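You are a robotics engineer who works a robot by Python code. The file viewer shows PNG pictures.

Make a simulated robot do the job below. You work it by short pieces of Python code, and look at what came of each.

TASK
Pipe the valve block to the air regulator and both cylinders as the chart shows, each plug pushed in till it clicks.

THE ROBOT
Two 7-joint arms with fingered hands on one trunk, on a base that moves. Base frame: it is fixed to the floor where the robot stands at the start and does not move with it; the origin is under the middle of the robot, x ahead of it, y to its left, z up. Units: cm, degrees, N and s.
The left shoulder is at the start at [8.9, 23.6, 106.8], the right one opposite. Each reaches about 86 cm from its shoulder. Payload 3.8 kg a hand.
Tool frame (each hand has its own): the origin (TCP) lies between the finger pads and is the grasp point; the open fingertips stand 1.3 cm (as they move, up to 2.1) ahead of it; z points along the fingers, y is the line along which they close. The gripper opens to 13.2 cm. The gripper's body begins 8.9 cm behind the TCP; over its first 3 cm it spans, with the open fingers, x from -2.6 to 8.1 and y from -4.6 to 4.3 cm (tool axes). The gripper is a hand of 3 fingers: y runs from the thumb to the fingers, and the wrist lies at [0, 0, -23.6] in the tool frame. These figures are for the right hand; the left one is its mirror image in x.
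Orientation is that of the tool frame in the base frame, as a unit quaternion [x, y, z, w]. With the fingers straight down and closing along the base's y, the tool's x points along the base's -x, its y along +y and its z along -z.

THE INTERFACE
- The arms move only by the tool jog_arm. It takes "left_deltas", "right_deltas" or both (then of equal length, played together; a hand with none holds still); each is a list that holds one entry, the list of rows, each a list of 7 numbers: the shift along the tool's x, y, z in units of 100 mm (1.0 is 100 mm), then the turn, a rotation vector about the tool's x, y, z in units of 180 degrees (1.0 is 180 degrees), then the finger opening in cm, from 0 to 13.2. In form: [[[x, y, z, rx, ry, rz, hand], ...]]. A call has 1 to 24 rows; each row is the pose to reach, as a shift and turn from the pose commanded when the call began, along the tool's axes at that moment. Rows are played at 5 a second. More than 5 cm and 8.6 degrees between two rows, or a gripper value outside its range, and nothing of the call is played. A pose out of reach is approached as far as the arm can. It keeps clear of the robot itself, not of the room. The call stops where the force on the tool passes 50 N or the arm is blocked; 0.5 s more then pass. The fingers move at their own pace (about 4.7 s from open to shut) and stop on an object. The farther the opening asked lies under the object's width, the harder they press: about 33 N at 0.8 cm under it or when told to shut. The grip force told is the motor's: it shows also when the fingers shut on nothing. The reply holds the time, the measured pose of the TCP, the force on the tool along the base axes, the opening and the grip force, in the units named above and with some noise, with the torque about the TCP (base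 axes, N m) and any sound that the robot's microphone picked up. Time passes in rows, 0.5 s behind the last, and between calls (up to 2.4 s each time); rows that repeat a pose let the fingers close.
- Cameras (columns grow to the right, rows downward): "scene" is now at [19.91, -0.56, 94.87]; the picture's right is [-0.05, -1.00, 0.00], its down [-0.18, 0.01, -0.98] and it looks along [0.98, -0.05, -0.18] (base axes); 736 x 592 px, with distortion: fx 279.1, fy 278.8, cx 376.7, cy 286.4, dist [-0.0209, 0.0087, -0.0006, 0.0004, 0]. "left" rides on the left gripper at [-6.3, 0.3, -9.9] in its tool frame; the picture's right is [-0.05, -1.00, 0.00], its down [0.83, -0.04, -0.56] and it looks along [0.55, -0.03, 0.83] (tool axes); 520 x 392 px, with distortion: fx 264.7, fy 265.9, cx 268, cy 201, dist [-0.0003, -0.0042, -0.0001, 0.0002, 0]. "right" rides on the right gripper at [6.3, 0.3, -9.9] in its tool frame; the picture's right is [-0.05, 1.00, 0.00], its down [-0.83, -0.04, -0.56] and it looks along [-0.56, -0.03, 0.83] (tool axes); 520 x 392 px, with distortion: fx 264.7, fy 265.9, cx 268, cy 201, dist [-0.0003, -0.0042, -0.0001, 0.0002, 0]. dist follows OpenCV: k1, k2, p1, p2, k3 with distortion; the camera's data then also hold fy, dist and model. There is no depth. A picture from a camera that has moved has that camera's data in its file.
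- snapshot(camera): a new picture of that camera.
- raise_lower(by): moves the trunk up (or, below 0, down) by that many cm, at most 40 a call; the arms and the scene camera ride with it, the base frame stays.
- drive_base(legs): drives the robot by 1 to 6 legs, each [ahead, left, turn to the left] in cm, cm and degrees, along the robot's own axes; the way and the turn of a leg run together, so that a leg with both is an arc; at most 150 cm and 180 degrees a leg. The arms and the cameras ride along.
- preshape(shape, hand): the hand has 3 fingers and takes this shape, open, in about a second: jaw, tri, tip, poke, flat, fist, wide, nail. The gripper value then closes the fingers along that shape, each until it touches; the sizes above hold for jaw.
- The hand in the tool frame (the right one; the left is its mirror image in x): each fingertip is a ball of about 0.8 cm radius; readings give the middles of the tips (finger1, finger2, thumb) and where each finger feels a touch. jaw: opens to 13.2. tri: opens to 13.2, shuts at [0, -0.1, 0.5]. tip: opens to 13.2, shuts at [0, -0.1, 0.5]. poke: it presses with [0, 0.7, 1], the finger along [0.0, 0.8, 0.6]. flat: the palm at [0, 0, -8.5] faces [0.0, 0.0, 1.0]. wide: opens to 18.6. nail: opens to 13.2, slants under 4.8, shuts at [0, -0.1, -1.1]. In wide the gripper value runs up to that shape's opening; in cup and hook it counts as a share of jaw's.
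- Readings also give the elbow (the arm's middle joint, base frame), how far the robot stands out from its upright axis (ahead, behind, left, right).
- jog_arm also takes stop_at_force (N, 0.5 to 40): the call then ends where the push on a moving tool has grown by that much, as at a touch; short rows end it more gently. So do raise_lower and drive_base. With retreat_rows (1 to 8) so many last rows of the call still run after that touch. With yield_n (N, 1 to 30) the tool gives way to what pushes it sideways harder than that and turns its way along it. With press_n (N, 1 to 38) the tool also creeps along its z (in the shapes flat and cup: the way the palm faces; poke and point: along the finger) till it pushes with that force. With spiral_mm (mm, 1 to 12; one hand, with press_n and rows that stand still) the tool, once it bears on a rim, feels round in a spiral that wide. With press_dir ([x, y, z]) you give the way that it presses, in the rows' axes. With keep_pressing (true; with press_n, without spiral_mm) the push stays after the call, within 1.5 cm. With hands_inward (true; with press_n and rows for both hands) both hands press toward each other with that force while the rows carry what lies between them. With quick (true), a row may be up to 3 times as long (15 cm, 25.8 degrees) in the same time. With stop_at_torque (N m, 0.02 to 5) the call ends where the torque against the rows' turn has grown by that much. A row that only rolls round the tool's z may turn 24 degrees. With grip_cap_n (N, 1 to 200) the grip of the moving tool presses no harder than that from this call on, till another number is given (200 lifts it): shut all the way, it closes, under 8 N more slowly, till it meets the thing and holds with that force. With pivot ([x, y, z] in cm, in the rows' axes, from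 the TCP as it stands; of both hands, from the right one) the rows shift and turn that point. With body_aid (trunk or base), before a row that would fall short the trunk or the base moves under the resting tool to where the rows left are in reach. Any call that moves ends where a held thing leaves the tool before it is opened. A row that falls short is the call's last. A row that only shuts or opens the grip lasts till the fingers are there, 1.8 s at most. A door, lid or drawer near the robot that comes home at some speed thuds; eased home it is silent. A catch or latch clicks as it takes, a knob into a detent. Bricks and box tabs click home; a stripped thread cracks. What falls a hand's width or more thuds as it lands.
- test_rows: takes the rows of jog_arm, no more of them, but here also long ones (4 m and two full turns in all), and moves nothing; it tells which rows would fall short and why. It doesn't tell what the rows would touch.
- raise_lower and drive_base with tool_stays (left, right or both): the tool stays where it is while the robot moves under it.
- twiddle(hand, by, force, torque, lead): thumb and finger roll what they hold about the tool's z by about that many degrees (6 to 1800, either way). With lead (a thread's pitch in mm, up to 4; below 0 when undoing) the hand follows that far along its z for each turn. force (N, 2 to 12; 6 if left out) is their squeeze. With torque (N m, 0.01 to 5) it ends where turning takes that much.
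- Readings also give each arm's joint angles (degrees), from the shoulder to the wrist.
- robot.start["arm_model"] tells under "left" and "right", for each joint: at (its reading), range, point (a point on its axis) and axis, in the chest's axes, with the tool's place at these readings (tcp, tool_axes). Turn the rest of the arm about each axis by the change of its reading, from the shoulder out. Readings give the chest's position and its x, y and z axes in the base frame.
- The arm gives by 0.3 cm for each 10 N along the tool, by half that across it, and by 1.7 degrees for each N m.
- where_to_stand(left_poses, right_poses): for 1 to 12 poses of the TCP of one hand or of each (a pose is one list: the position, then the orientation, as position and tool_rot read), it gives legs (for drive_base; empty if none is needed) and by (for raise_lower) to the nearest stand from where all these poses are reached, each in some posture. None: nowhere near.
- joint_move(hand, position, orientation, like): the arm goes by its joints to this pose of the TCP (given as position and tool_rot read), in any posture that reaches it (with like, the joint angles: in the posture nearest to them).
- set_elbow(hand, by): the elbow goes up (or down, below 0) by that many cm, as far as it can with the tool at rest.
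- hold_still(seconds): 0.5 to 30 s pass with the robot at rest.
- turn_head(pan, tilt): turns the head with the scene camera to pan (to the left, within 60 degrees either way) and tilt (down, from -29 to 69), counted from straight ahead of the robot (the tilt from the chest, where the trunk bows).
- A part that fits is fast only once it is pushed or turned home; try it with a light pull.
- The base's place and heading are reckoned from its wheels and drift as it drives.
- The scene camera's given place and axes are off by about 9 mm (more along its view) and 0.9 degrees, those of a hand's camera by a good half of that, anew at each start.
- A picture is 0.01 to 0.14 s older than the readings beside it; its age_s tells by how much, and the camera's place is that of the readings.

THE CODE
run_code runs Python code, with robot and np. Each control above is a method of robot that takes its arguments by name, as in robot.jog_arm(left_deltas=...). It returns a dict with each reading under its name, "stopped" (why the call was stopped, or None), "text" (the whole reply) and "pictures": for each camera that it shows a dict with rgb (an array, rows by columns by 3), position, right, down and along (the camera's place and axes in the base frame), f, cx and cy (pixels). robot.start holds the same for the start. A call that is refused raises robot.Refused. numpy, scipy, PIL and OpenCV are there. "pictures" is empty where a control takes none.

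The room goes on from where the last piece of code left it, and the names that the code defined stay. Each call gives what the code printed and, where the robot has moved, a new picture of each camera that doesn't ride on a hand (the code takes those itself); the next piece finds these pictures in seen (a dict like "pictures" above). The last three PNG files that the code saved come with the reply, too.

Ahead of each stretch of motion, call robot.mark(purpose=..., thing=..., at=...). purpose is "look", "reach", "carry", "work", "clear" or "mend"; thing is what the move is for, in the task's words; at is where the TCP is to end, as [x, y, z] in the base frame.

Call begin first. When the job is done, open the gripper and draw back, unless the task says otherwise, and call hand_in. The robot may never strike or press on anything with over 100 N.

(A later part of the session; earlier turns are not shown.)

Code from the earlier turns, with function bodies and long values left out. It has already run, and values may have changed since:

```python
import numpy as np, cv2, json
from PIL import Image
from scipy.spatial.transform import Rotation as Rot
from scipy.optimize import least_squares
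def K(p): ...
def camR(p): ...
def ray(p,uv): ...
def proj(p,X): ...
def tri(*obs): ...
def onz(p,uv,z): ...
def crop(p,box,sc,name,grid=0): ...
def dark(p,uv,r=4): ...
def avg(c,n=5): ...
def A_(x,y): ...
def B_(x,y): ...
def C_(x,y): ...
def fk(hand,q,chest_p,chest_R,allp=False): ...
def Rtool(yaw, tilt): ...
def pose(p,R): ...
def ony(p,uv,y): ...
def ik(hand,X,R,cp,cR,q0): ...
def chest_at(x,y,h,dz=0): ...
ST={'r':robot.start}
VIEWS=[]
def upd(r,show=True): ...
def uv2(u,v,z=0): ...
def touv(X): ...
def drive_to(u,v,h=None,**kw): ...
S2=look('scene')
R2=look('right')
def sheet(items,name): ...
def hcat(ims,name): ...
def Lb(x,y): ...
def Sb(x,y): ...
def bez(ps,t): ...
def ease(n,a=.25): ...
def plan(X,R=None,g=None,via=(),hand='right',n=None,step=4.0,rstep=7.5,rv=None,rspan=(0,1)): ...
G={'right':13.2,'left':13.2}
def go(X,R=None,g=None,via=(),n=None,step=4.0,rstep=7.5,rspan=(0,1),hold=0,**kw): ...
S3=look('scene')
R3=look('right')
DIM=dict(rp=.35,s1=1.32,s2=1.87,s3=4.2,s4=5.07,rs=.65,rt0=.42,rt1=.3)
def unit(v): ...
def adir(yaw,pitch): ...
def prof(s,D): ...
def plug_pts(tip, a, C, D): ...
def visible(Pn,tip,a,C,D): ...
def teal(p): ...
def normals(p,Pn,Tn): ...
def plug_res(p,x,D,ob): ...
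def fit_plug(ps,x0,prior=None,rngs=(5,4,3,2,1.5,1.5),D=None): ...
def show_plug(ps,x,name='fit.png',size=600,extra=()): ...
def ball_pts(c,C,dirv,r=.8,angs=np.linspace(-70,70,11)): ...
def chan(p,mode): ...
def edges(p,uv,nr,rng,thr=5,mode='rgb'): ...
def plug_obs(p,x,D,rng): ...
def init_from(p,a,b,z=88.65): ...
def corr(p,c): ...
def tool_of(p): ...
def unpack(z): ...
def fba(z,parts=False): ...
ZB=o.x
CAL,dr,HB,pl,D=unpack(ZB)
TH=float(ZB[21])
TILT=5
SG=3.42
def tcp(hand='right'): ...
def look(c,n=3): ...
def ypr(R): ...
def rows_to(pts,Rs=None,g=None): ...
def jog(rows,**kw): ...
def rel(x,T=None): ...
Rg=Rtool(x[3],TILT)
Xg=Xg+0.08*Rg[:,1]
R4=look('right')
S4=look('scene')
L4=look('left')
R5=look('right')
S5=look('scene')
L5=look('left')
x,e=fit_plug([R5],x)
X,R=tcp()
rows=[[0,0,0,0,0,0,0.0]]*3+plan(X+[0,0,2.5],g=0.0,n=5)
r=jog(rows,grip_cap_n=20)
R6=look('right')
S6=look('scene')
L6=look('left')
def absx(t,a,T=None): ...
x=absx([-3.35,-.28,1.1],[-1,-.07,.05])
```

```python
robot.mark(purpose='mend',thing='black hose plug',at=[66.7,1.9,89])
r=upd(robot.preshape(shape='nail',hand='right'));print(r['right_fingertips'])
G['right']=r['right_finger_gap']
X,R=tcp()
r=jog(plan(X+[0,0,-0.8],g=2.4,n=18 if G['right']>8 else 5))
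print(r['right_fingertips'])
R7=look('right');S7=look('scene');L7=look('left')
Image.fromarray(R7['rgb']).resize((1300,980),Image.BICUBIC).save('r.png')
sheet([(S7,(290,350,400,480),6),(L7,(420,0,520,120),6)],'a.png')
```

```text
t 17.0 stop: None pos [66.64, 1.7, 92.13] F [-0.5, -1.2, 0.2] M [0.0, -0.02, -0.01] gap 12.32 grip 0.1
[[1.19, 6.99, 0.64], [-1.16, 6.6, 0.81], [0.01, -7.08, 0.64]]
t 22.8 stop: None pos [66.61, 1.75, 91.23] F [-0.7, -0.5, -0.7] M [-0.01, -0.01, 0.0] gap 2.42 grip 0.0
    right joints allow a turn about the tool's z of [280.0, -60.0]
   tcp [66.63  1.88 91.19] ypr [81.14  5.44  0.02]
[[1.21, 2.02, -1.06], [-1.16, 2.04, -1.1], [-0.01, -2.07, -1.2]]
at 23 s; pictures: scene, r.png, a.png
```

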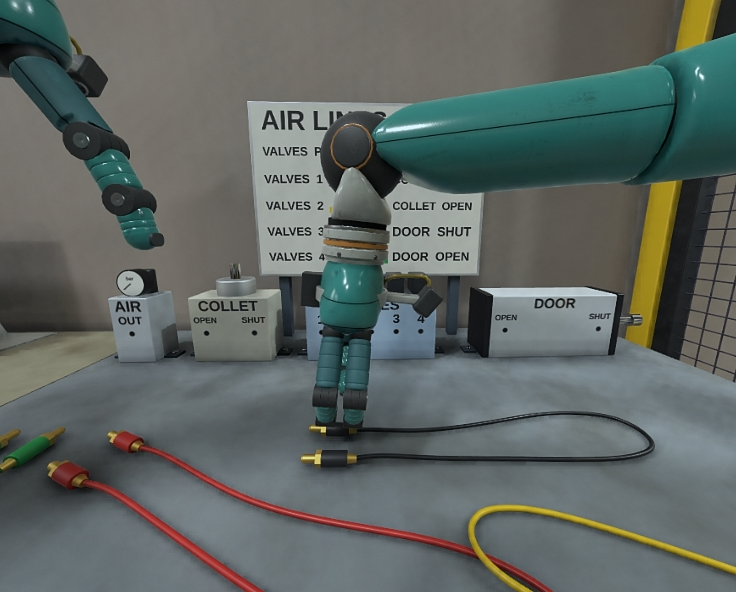

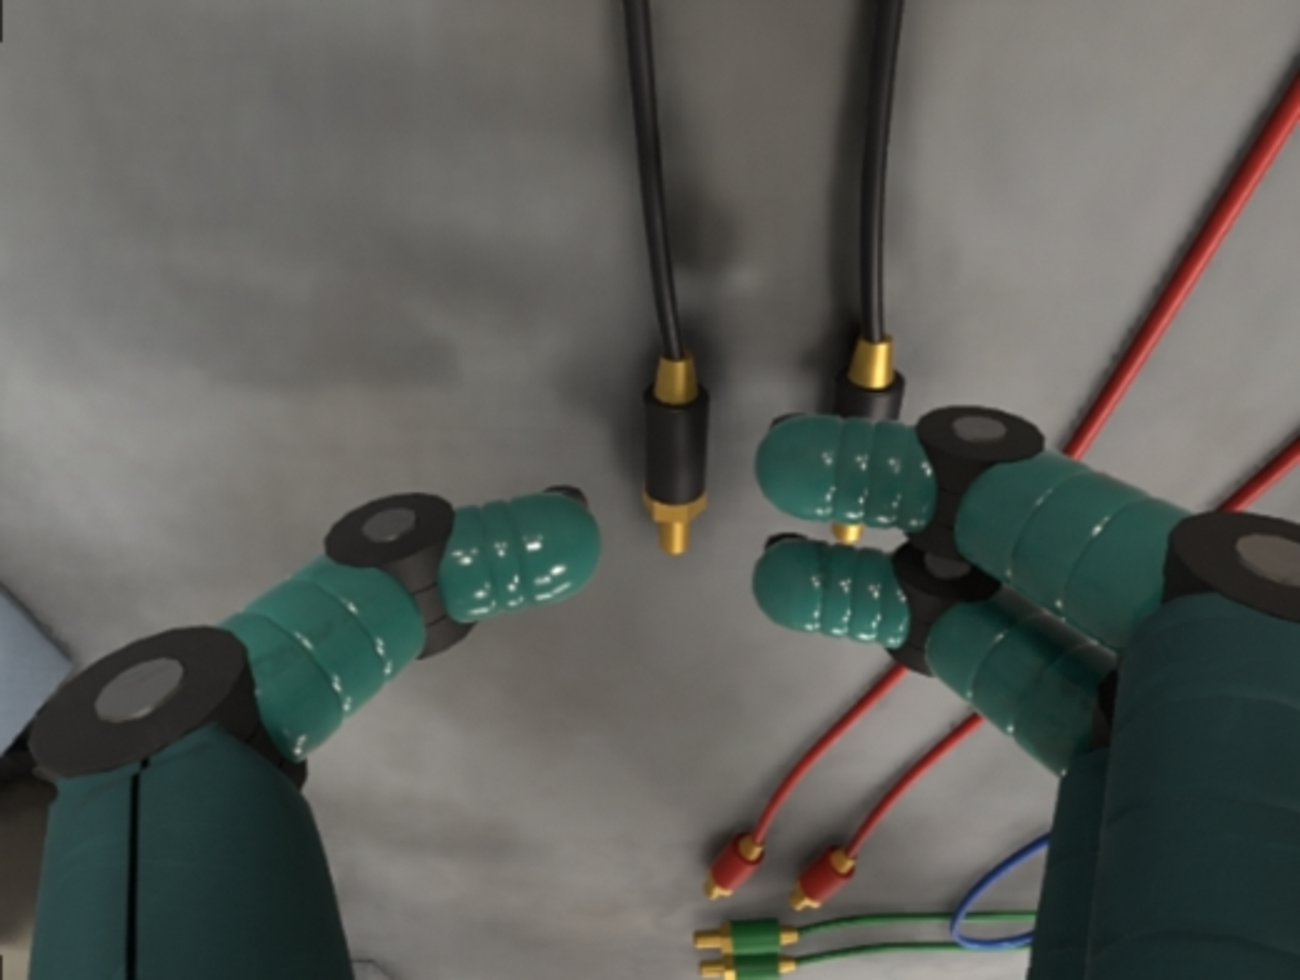

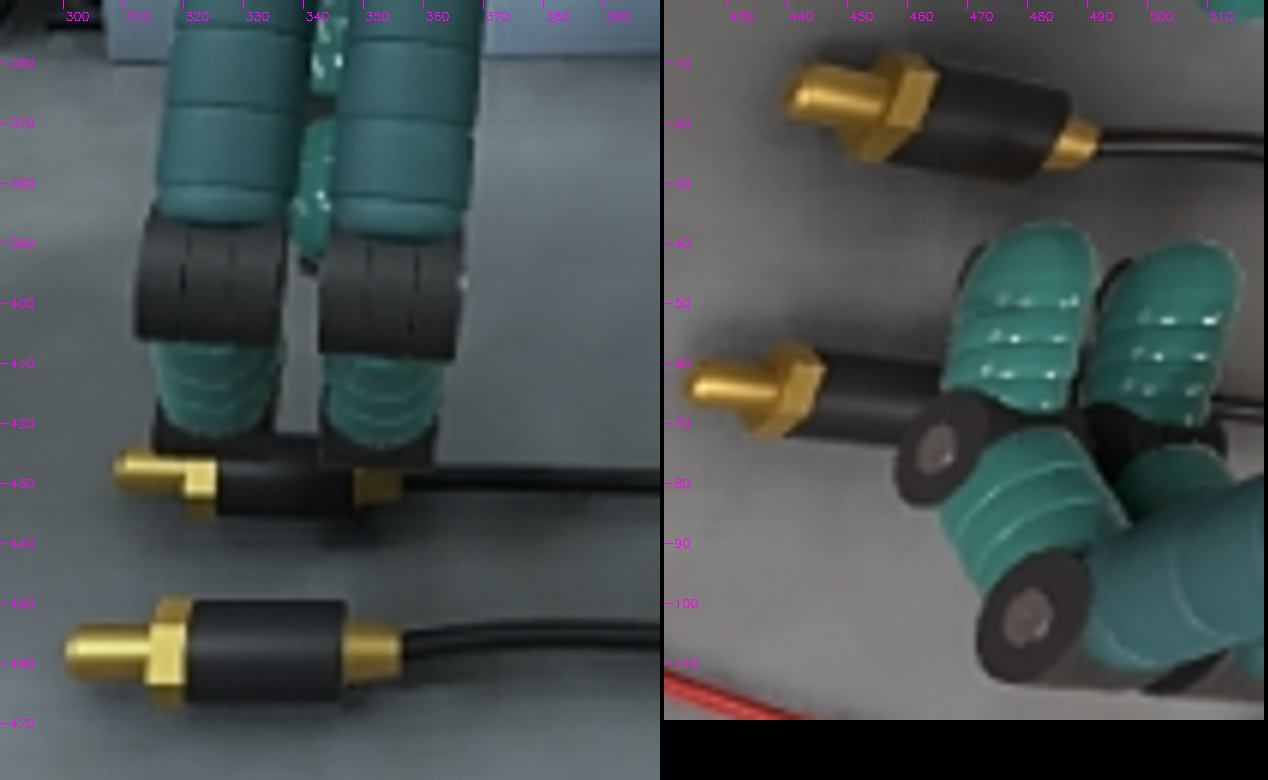

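```python
def ontoolx(p,uv,x):
    X,R=p['tcp'];o,d=ray(p,uv);o=R.T@(o-X);d=R.T@d;return o+d*(x-o[0])/d[0]
for nm,p,sc,pp in [('nail',R7,2.5,[((979,428),2.07),((1275,558),2.2),((389,524),.95),((139,688),1.1),((917,432),2.07),((1043,442),2.07),((326,548),.95),((454,510),.95)]),('jaw',corr(R3,CAL['right']),2,[((742,324),2.07),((916,427),2.2),((369,406),.95),((186,524),1.1)])]:
    print(nm,[ontoolx(p,np.array(uv)/sc-.5,x) for uv,x in pp])
X,R=tcp()
q=tri((R7,(947/2.5-.5,566/2.5-.5)),(L7,((934-664)/6+420-.5,447/6-.5)));print(R.T@(q[0]-X),q[1])
xk2,e=fit_plug([R7,L7],pl['k2']);print(xk2,e,rel(xk2));xk2,e=fit_plug([R7],xk2);print(xk2,e,rel(xk2))
xk1,e=fit_plug([S7,L7],pl['k1']);print(xk1,e,rel(xk1))
sheet([(R7,(200,150,340,265),9)],'a.png')
```

```text
nail [array([ 2.07,  4.08, -1.91]), array([ 2.2 ,  5.6 , -4.96]), array([ 0.95, -4.22, -1.81]), array([ 1.1 , -5.82, -4.89]), array([ 2.07,  3.26, -1.93]), array([ 2.07,  4.71, -2.37]), array([ 0.95, -4.94, -2.32]), array([ 0.95, -3.34, -1.52])]
jaw [array([ 2.07,  3.51, -1.59]), array([ 2.2 ,  4.49, -4.82]), array([ 0.95, -3.16, -1.86]), array([ 1.1 , -4.88, -4.77])]
[-1.05  4.34 -1.  ] [0.18, 0.18]
[67.35  5.25 88.95 77.57  1.54] [(64, 0.52), (45, 0.47)] (array([-3.22, -0.19,  2.56]), array([-1.  , -0.06,  0.07]))
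[67.36  5.44 88.75 77.94  2.83] [(64, 0.42)] (array([-3.39, -0.17,  2.77]), array([-1.  , -0.06,  0.05]))
[63.33  5.84 88.9  81.03  1.75] [(70, 0.31), (39, 0.53)] (array([-3.18,  3.88,  2.6 ]), array([-1.  , -0.  ,  0.06]))
at 23 s; pictures: a.png
```

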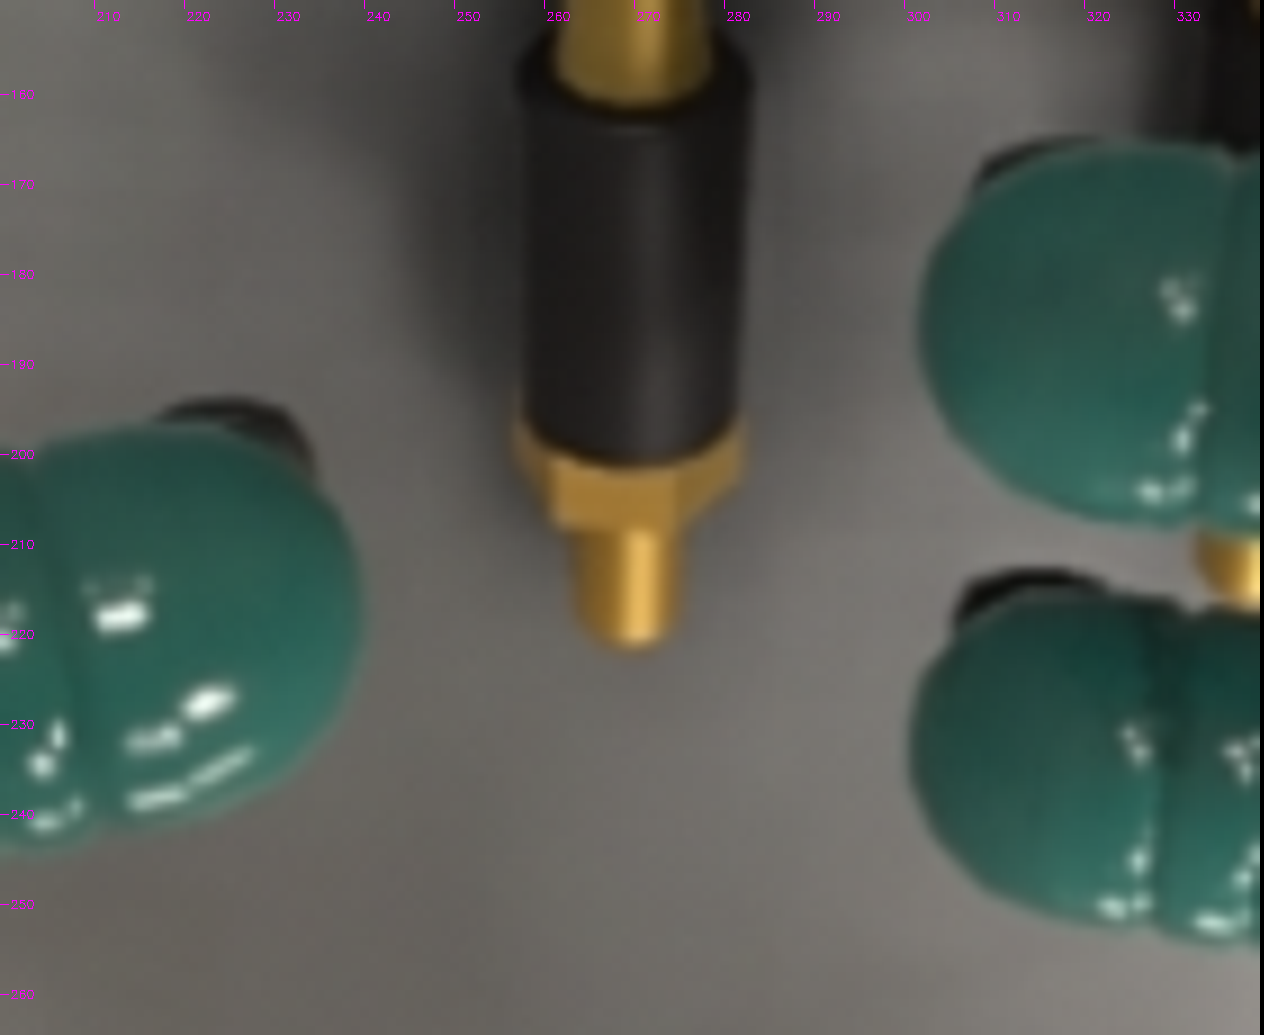

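```python
S3c=corr(S3,CAL['scene']);S2c=corr(S2,CAL['scene']);R2c=corr(R2,CAL['right'])
def ontooly(p,uv,y,T):
    X,R=T;o,d=ray(p,uv);o=R.T@(o-X);d=R.T@d;return o+d*(y-o[1])/d[1]
print('box',[ontooly(S3c,uv,1.5,tool_of(R3)) for uv in [(301,268),(302,236)]])
def onu(p,uv,u):
    o,d=ray(p,uv);n=uv2(1,0);return o+d*(u-o@n)/(d@n)
print('gauge top',touv(onu(S2c,(131,268),84)),'block top',touv(onu(S2c,(371,295),83.08)),'knob',touv(tri((S2c,(411,274)),(R2c,(570/2,545/2)))[0]))
X,R=tcp();TILT=4
Rg=Rtool(79.5,TILT)
mid=(xk2[:3]+xk1[:3])/2-2.85*adir(79.5,0)
r=jog(plan(np.r_[(mid-4.3*Rg[:,1])[:2],91.8],Rg,7.0,n=8))
print(r['right_fingertips'])
R8=look('right');L8=look('left')
Image.fromarray(R8['rgb']).resize((1040,784),Image.BICUBIC).save('r.png')
```

```text
box [array([ -4.25,   1.5 , -10.7 ]), array([ -4.32,   1.5 , -13.47])]
gauge top [ 84.    45.84 103.34] block top [83.08  8.54 99.04] knob [ 84.87   1.94 102.1 ]
t 24.9 stop: None pos [68.9, 1.96, 91.78] F [-0.8, 1.0, 0.0] M [0.0, 0.02, 0.0] gap 7.01 grip 0.0
    right joints allow a turn about the tool's z of [280.0, -60.0]
   tcp [69.24  2.01 91.76] ypr [79.54  3.77  0.16]
[[1.31, 4.26, 0.39], [-1.23, 4.37, 0.43], [-0.03, -4.37, 0.3]]
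at 25 s; pictures: scene, r.png
```

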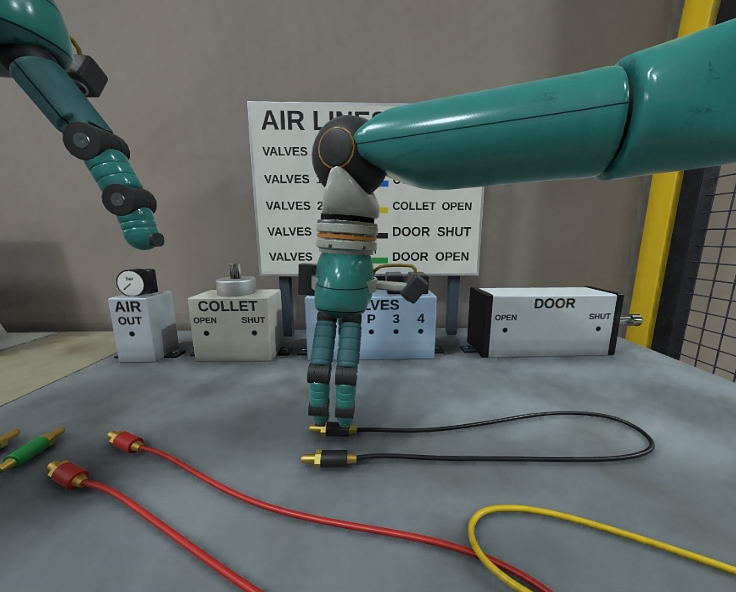

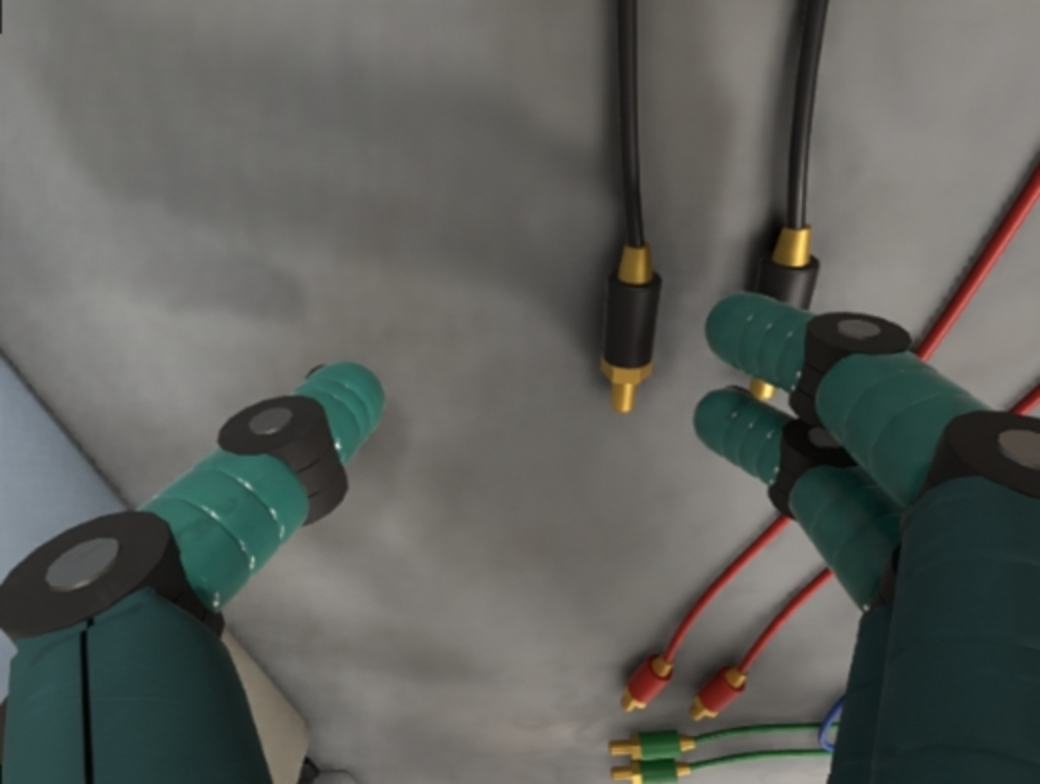

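```python
ZT=87.97
def znail(g):  # TCP height at which the nails just touch the bench
    return ZT+np.interp(g,[4.8,7.2],[-1.08,.53])+np.interp(g,[4.8,6,7.2],[.85,.97,1.0])+1.65*np.sin(np.radians(TILT))
table_prior=lambda x:[(x[2]-(ZT+.8))*10,(x[4]-1.5)*1.5]
xk2,e=fit_plug([R8],xk2,table_prior);print(xk2,e,rel(xk2))
X,R=tcp();yv=R[:,1]*[1,1,0];a=adir(79.5,0)
B=xk2[:3]-3.2*adir(xk2[3],0)-2.35*yv;B[2]=0
pts=[X+(B+[0,0,znail(7)+.15]-X)*e for e in ease(5)];gs=[7]*5
for i,g in enumerate([6.6,6.2,5.8,5.4,5.0,4.6,4.15,3.7,3.25,2.8,2.4]):
    pts.append(B-yv*min(1.0,(i+1)*.25)+[0,0,znail(g+.2)+.2]);gs.append(g)
r=jog(rows_to(pts,Rg,gs),stop_at_force=10)
print(r['right_fingertips'])
R9=look('right')
Image.fromarray(R9['rgb']).resize((1040,784),Image.BICUBIC).save('r.png')
```

```text
[67.47  5.31 88.76 77.75  1.74] [(66, 0.38)] (array([-2.72,  2.33,  3.19]), array([-1.  , -0.03,  0.04]))
t 27.8 stop: stopped in row 12 (right hand): the force on the tool changed by as much as was asked; the commanded pose now lies on the row's line, as far along as the tool got pos [69.89, 1.51, 88.73] F [-0.3, -0.2, 0.1] M [-0.07, -0.04, -0.02] gap 4.04 grip 17.7
    right joints allow a turn about the tool's z of [280.0, -60.0]
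    stopped in row 12 (right hand) the force on the tool changed by as much as was asked; the commanded pose now lies on the row's line, as far along as the tool got
   tcp [69.89  1.65 88.64] ypr [79.71  4.31  0.07]
[[1.14, 2.49, -0.53], [-1.22, 2.56, -0.45], [-0.04, -2.31, -0.9]]
at 28 s; pictures: scene, r.png
```

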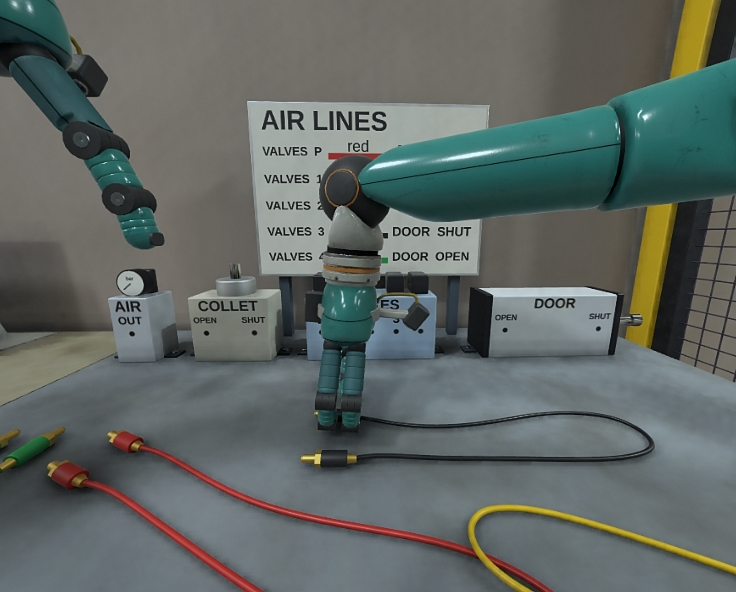

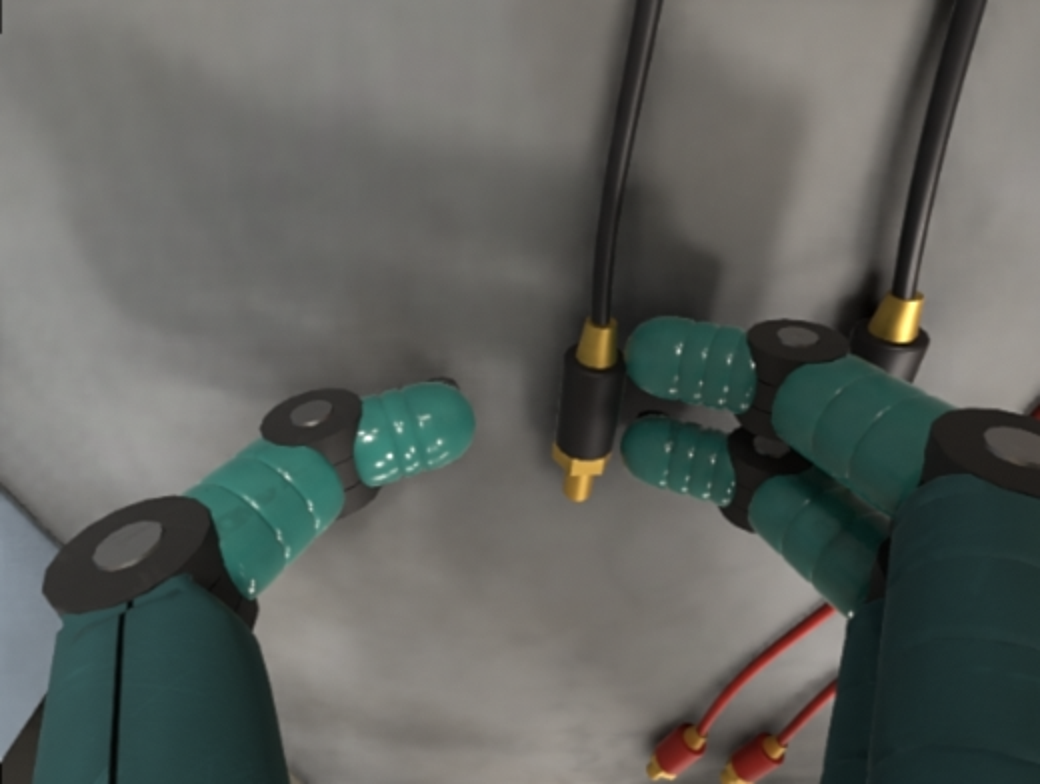

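```python
def init_from(p,a,b,z=None):
    z=z or ZT+.75
    t=onz(p,a,z);q=onz(p,b,z);return np.r_[t,np.degrees(np.arctan2(*(t-q)[1::-1])),1.5]
xk2,e=fit_plug([R9],init_from(R9,(288,249),(300,160)),table_prior);print(xk2,e,rel(xk2))
SG=3.35
def grasp_pose(x,z,dyaw=3):
    Rg=Rtool(x[3]+dyaw,TILT);Xg=x[:3]-SG*adir(x[3],0)+0.05*Rg[:,1];Xg[2]=z;return Xg,Rg
Xg,Rg=grasp_pose(xk2,88.6)
r=jog(plan(Xg,Rg,2.6,n=6))
print(r['right_fingertips'])
R9=look('right');xk2,e=fit_plug([R9],xk2,table_prior);print(xk2,e,rel(xk2));show_plug([R9],xk2)
```

```text
[69.73  4.94 88.74 73.73  1.7 ] [(63, 0.42)] (array([-3.21,  0.74,  0.15]), array([-0.99, -0.1 ,  0.05]))
t 29.4 stop: None pos [68.61, 1.7, 88.79] F [0.1, -0.6, 0.6] M [0.02, 0.01, 0.01] gap 2.71 grip 0.1
    right joints allow a turn about the tool's z of [290.0, -60.0]
   tcp [68.69  1.73 88.71] ypr [76.66  3.69 -0.05]
[[1.23, 2.09, -1.05], [-1.24, 2.1, -1.07], [-0.01, -2.19, -1.23]]
[69.39  5.01 88.79 76.28  1.52] [(53, 1.13)] (array([-3.35,  0.07,  0.13]), array([-1.  , -0.01,  0.04]))
at 29 s; pictures: scene, fit.png
```

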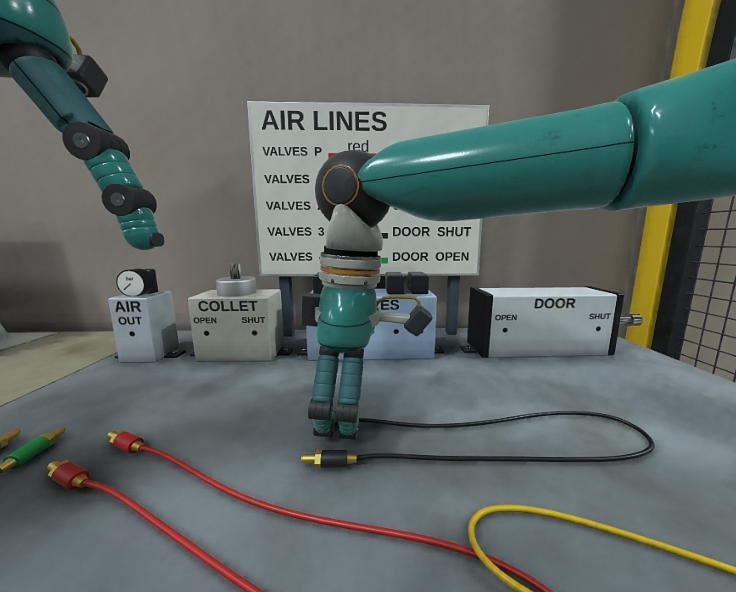

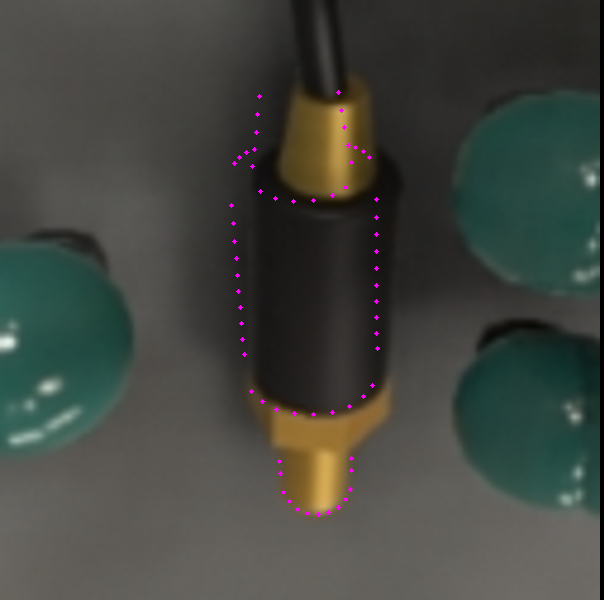

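```python
def fit_multi(ps,x0,prior=None,d=.25):
    best=None;R=camR(ps[0])
    for dx,dy in [(0,0),(1,0),(-1,0),(0,1),(0,-1),(2,0),(-2,0)]:
        x=np.array(x0,float);x[:3]+=d*(R[:,0]*dx+R[:,1]*dy)
        try:x,e=fit_plug(ps,x,prior)
        except Exception as ex:continue
        sc=sum(np.exp(-.5*(plug_res(p,x,DIM,plug_obs(p,x,DIM,2.5))/.5)**2).sum() for p in ps)
        if best is None or sc>best[0]:best=(sc,x,e)
    return best[1],(round(float(best[0])),best[2])
xk2,e=fit_multi([R9],xk2,table_prior);print(xk2,e,rel(xk2))
Xg,Rg=grasp_pose(xk2,88.15)
r=jog(plan(Xg,Rg,2.3,n=3)+rows_to([[Xg[0],Xg[1],z] for z in np.arange(88.07,87.4,-.08)],Rg,2.3),stop_at_force=2.5)
print(r['right_fingertips'])
r=jog([[0,0,0,0,0,0,0.0]]*2,grip_cap_n=8,press_n=3)
print(r['right_fingertips'])
R10=look('right');L10=look('left');x,e=fit_multi([R10],xk2,table_prior);print(x,e,rel(x));show_plug([R10,L10],x)
```

```text
[69.41  5.02 88.78 72.94  1.85] (49, [(64, 0.37)]) (array([-3.37,  0.05,  0.14]), array([-1.  , -0.06,  0.03]))
t 31.9 stop: stopped in row 10 (right hand): the force on the tool changed by as much as was asked; the commanded pose now lies on the row's line, as far along as the tool got pos [68.29, 1.77, 87.78] F [-0.2, -0.1, -0.3] M [-0.01, -0.03, 0.01] gap 2.29 grip 0.0
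    right joints allow a turn about the tool's z of [290.0, -70.0]
    stopped in row 10 (right hand) the force on the tool changed by as much as was asked; the commanded pose now lies on the row's line, as far along as the tool got
   tcp [68.42  1.86 87.73] ypr [76.11  4.24  0.05]
[[1.28, 2.07, -1.04], [-1.16, 1.93, -1.02], [-0.01, -2.07, -1.14]]
t 33.8 stop: None pos [68.25, 1.77, 87.83] F [0.1, -0.2, 4.5] M [-0.01, 0.02, 0.01] gap 0.7 grip 7.9
    left_mean force [0.29, -0.01, 0.03]
    right_mean force [-0.52, -0.24, 4.16]
    right_touch [[1.2, 0.76, -0.87], [-1.07, 0.42, -1.0], [-0.05, -0.78, -1.09]]
    right joints allow a turn about the tool's z of [290.0, -70.0]
   tcp [68.34  1.79 87.84] ypr [76.08  4.28 -0.06]
[[1.13, 0.91, -1.18], [-1.22, 0.97, -1.05], [0.04, -1.38, -1.25]]
[69.7   5.02 88.81 69.71  1.86] (23, [(40, 0.83)]) (array([-3.52, -0.54, -0.71]), array([-0.99, -0.11,  0.04]))
at 34 s; pictures: scene, fit.png
```

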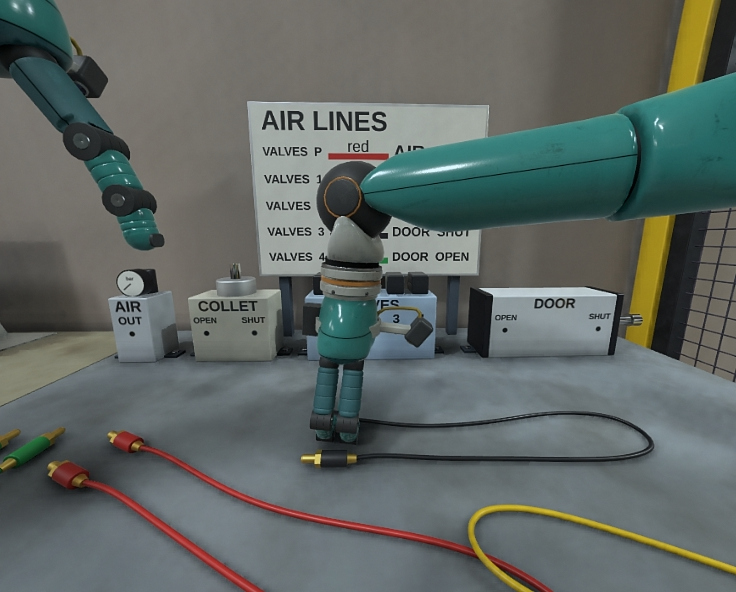

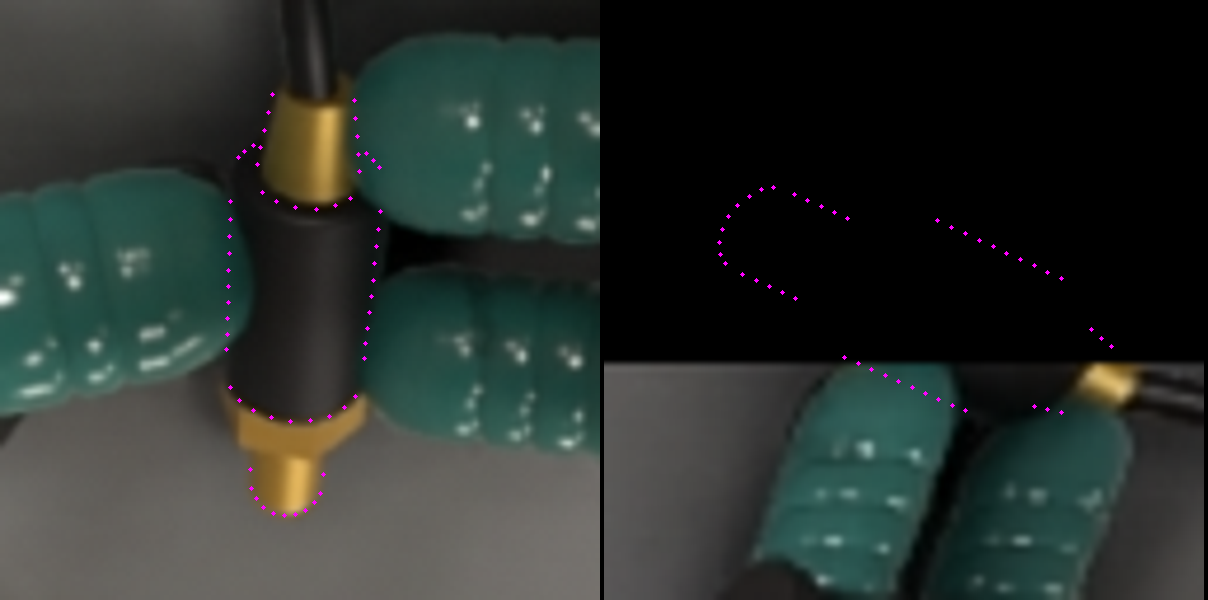

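```python
NF=uv2(1,0);VF=uv2(0,1);UF=float(ZB[22])
def tool_for(tip,inh,roll=0,dyaw=0,dpitch=0):
    t,a=inh;a=unit(a);y=unit(np.array([0,1.,0])-a*a[1]);Fp=np.c_[a,y,np.cross(a,y)]
    W=(Rot.from_euler('ZYX',[TH+dyaw,-dpitch,roll],degrees=True)).as_matrix()
    R=W@Fp.T;return np.array(tip)-R@t,R
HP=np.array([[sx*2.2,sy*y,z] for sx in(1,-1) for sy in(1,-1) for y,z in[(1.3,-.3),(4.6,-.8),(6.5,-4.6)]]+[[-3.6,0,-.8]])
def clearance(rows):
    X,R=tcp();out=[]
    for w in rows:
        p=X+R@np.array(w[:3])*10;Q=p+HP@(R@Rot.from_rotvec(np.array(w[3:6])*np.pi).as_matrix()).T
        out.append([*touv(p),UF-(Q@NF).max(),Q[:,2].min()-ZT])
    return np.array(out)
INH=rel(x);INH=(INH[0]+[0,0,-.1],INH[1])
Xp,Rp=tool_for(HB['dshut']-3.0*NF,INH)
X,R=tcp()
rows=plan(Xp,Rp,0.0,via=[X+[0,0,9],uv2(76,5,97),uv2(76,-22,97),uv2(73,-30,93)],n=22,rspan=(.04,.6))
print(clearance(rows)[:,3:].min(0),robot.test_rows(right_deltas=[rows])['text'])
robot.mark(purpose='carry',thing='black hose plug to DOOR SHUT',at=Xp.tolist())
r=jog(rows)
print(r['right_fingertips'])
R11=look('right');S11=look('scene')
Image.fromarray(R11['rgb']).resize((1040,784),Image.BICUBIC).save('r.png')
x=absx(*INH);show_plug([R11,S11],x,extra=[HB['dshut']])
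```

```text
Traceback (most recent call last):
  File "code24", line 18, in <module>
    print(clearance(rows)[:,3:].min(0),robot.test_rows(right_deltas=[rows])['text'])
                                       ~~~~~~~~~~~~~~~^^^^^^^^^^^^^^^^^^^^^
Refused: the rows must be a list of 1 to 24 entries
at 34 s; pictures: none, as the robot has not moved
```

```python
rows=plan(Xp,Rp,0.0,via=[X+[0,0,9],uv2(76,5,97),uv2(76,-22,97),uv2(73,-30,93)],n=22,rspan=(.03,.68))
c=clearance(rows)[:,3:].min(0);tx=robot.test_rows(right_deltas=[rows])['text'];print(len(rows),c,tx)
assert c[0]>2 and 'every row' in tx
robot.mark(purpose='carry',thing='black hose plug to DOOR SHUT',at=Xp.tolist())
r=jog(rows)
print(r['right_fingertips'])
R11=look('right');S11=look('scene')
Image.fromarray(R11['rgb']).resize((1040,784),Image.BICUBIC).save('r.png')
x=absx(*INH);show_plug([R11,S11],x,extra=[HB['dshut']])
```

```text
22 [2.98 0.27] every row is in reach
right fingertips at the last pose, as now bent (base frame): [[70.0, -39.5, 92.9], [72.4, -39.6, 93.0], [71.1, -41.9, 93.1]]
t 38.5 stop: None pos [71.28, -40.61, 91.85] F [0.7, 0.2, 0.7] M [-0.02, 0.01, 0.01] gap 0.54 grip 8.1
    right_touch [[0.84, 0.4, -0.64], [-0.84, 0.52, -0.51], [-0.37, -0.8, -0.54]]
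    right joints allow a turn about the tool's z of [250.0, -90.0]
   tcp [ 71.45 -40.4   91.82] ypr [-2.13  2.21  0.03]
[[1.22, 0.95, -1.08], [-1.22, 0.97, -1.07], [0.04, -1.38, -1.25]]
at 39 s; pictures: scene, r.png, fit.png
```

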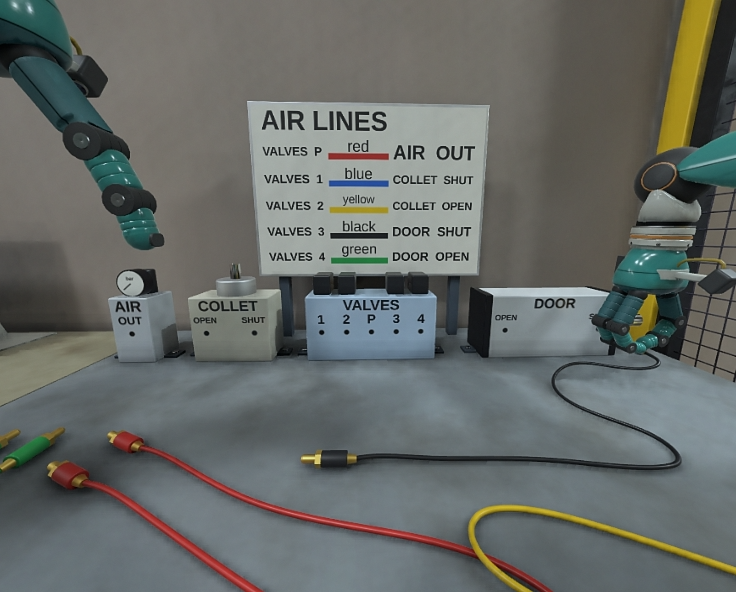

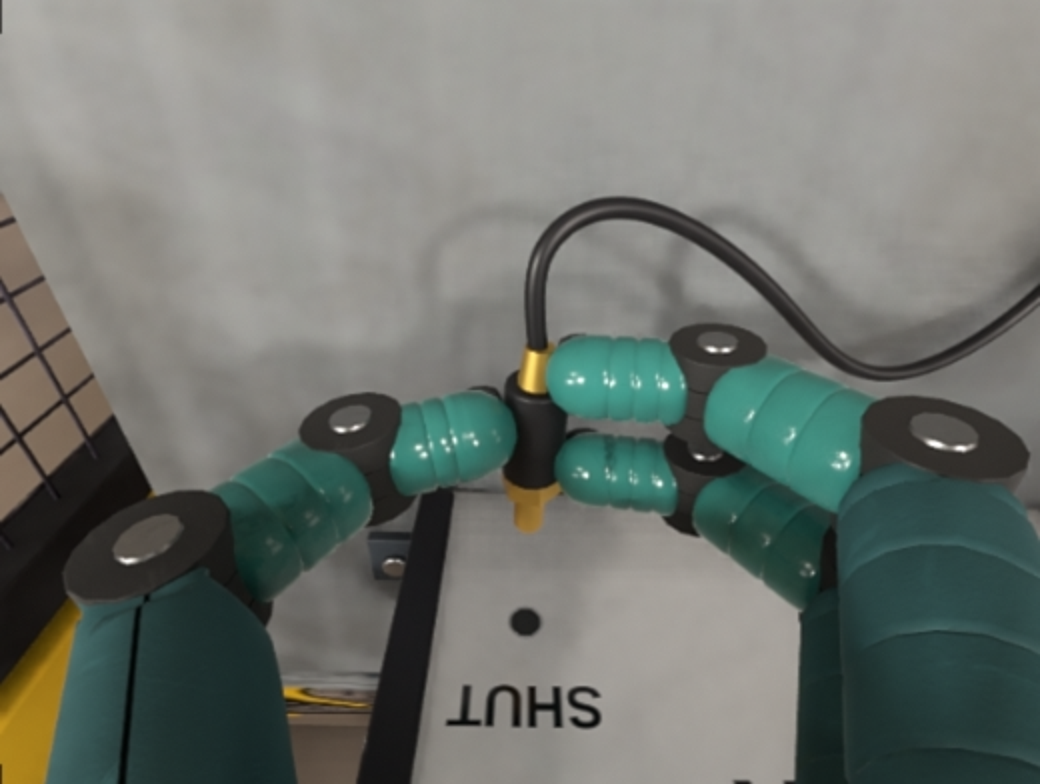

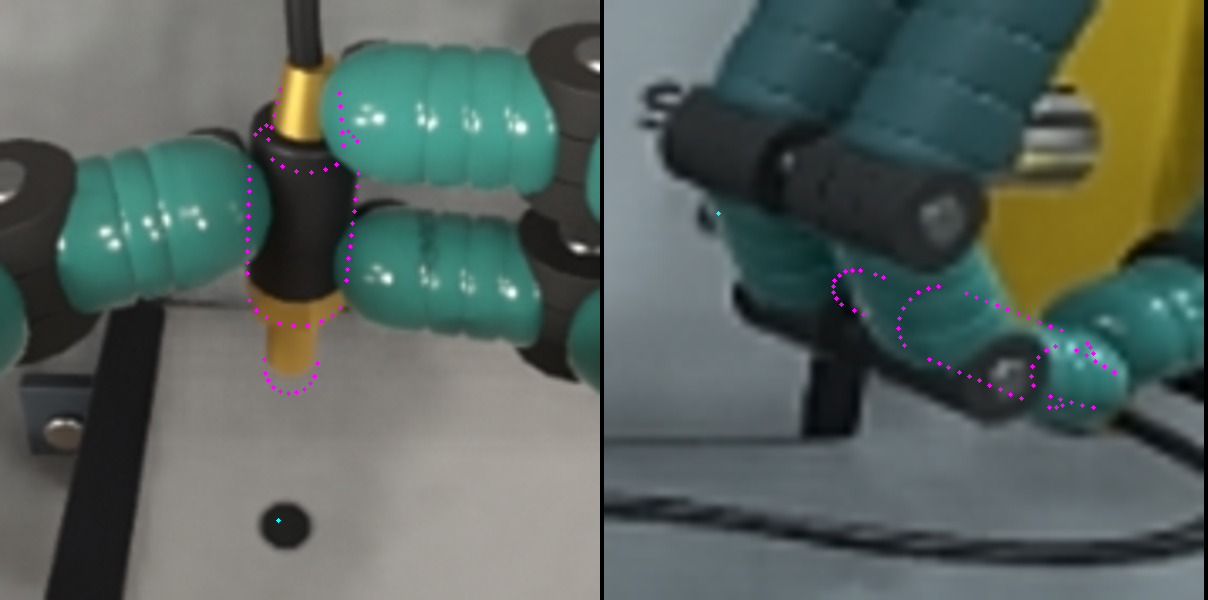

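```python
def plug_pts(tip,a,C,D):
    v=C-tip;e1=v-a*(v@a);d=np.linalg.norm(e1);e1=e1/d;e2=np.cross(a,e1);Pn=[];Tn=[];Ln=[]
    def side(s0,s1,r0,r1,n,l):
        for sg in(1,-1):
            for t in np.linspace(.1,.9,n):
                r=r0+(r1-r0)*t;s=s0+(s1-s0)*t;c=np.clip((r+(r1-r0)/(s1-s0)*(-(v@a)-s))/d,-.9,.9);nn=e1*c+sg*e2*np.sqrt(1-c*c)
                Pn.append(tip-a*s+r*nn);Tn.append(unit(-a*(s1-s0)+nn*(r1-r0)));Ln.append(l)
    def ring(s,r,angs,l):
        for t in np.radians(angs):
            Pn.append(tip-a*s+r*(e1*np.cos(t)+e2*np.sin(t)));Tn.append(-e1*np.sin(t)+e2*np.cos(t));Ln.append(l)
    side(D['rp'],D['s1'],D['rp'],D['rp'],6,0);side(D['s2'],D['s3'],D['rs'],D['rs'],10,1);side(D['s3'],D['s4'],D['rt0'],D['rt1'],5,2)
    ring(D['s2'],D['rs'],np.linspace(-65,65,9),3)
    ring(D['s3'],D['rt0'],np.linspace(-55,55,7),4)
    ring(D['s3'],D['rs'],[100,115,130,-100,-115,-130],5)
    ring(D['s4'],D['rh'],np.linspace(-60,60,5),7)
    c=tip-a*D['rp'];w=unit(C-c);f1=unit(a-w*(a@w));f2=np.cross(w,f1)
    for t in np.radians(np.linspace(-70,70,9)):
        Pn.append(c+D['rp']*(f1*np.cos(t)+f2*np.sin(t)));Tn.append(-f1*np.sin(t)+f2*np.cos(t));Ln.append(6)
    return np.array(Pn),np.array(Tn),np.array(Ln)
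DIM['rh']=.21
# refine the sizes on the close hand-camera views, in which the plug lay on the bench
R3c=corr(R3,CAL['right']);vs=[]
for p,xi in [(R4,pl['k2']),(R7,np.array([67.36,5.44,88.75,77.9,1.5])),(R9,xk2),(R3c,pl['k2']),(R8,np.array([67.47,5.31,88.76,77.75,1.7]))]:
    x,e=fit_plug([p],xi,table_prior);vs.append([p,x])
DK2=['rp','s2','s3','s4','rs','rt0','rt1','rh']
for it in range(2):
    obs=[plug_obs(p,x,DIM,2) for p,x in vs]
    def f(z):
        D=dict(DIM);D.update(zip(DK2,z[:8]));out=[]
        for i,((p,_),ob) in enumerate(zip(vs,obs)):
            x=z[8+5*i:13+5*i];out+=[plug_res(p,x,D,ob),[(x[2]-(ZT+.72))*15,(x[4]-.7)*2]]
        return np.concatenate(out)
    o=least_squares(f,np.r_[[DIM[k] for k in DK2],np.concatenate([x for p,x in vs])],loss='soft_l1',f_scale=.4)
    DIM.update(zip(DK2,o.x[:8]))
    for i in range(len(vs)):vs[i][1]=o.x[8+5*i:13+5*i]
print({k:round(float(v),3) for k,v in DIM.items()},o.x[8:].reshape(-1,5),np.std(o.fun))
for p,x in vs:print(fit_plug([p],x))
x,e=fit_multi([R11],absx([-3.5,-.5,-.3],[-1,-.1,0]),d=.15);print(x,e,rel(x))
show_plug([R11],x,'a.png',900)
sheet([(R11,(235,165,300,275),9),(R9,(240,140,305,250),9),(R11,(240,290,285,335),9)],'b.png')
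```

```text
{'rp': 0.345, 's1': 1.32, 's2': 1.924, 's3': 4.276, 's4': 5.127, 'rs': 0.642, 'rt0': 0.445, 'rt1': 0.315, 'rh': 0.364} [[67.2   5.47 88.72 81.24  0.8 ]
 [67.38  5.49 88.69 77.8   0.76]
 [69.44  5.12 88.7  72.96  0.88]
 [67.28  5.38 88.69 81.17  0.74]
 [67.47  5.43 88.64 77.94  0.75]] 0.3651760395427396
(array([67.19,  5.45, 88.75, 81.26,  1.05]), [(70, 0.31)])
(array([67.39,  5.51, 88.68, 77.72,  1.21]), [(72, 0.4)])
(array([69.45,  5.13, 88.7 , 72.91,  1.34]), [(70, 0.42)])
(array([67.29,  5.4 , 88.67, 81.08,  1.3 ]), [(74, 0.36)])
(array([67.47,  5.49, 88.58, 77.71,  1.61]), [(72, 0.4)])
[ 74.88 -41.08  92.5   -9.04   1.24] (35, [(45, 0.49)]) (array([-3.48, -0.54, -0.55]), array([-0.99, -0.12,  0.02]))
at 39 s; pictures: a.png, b.png
```

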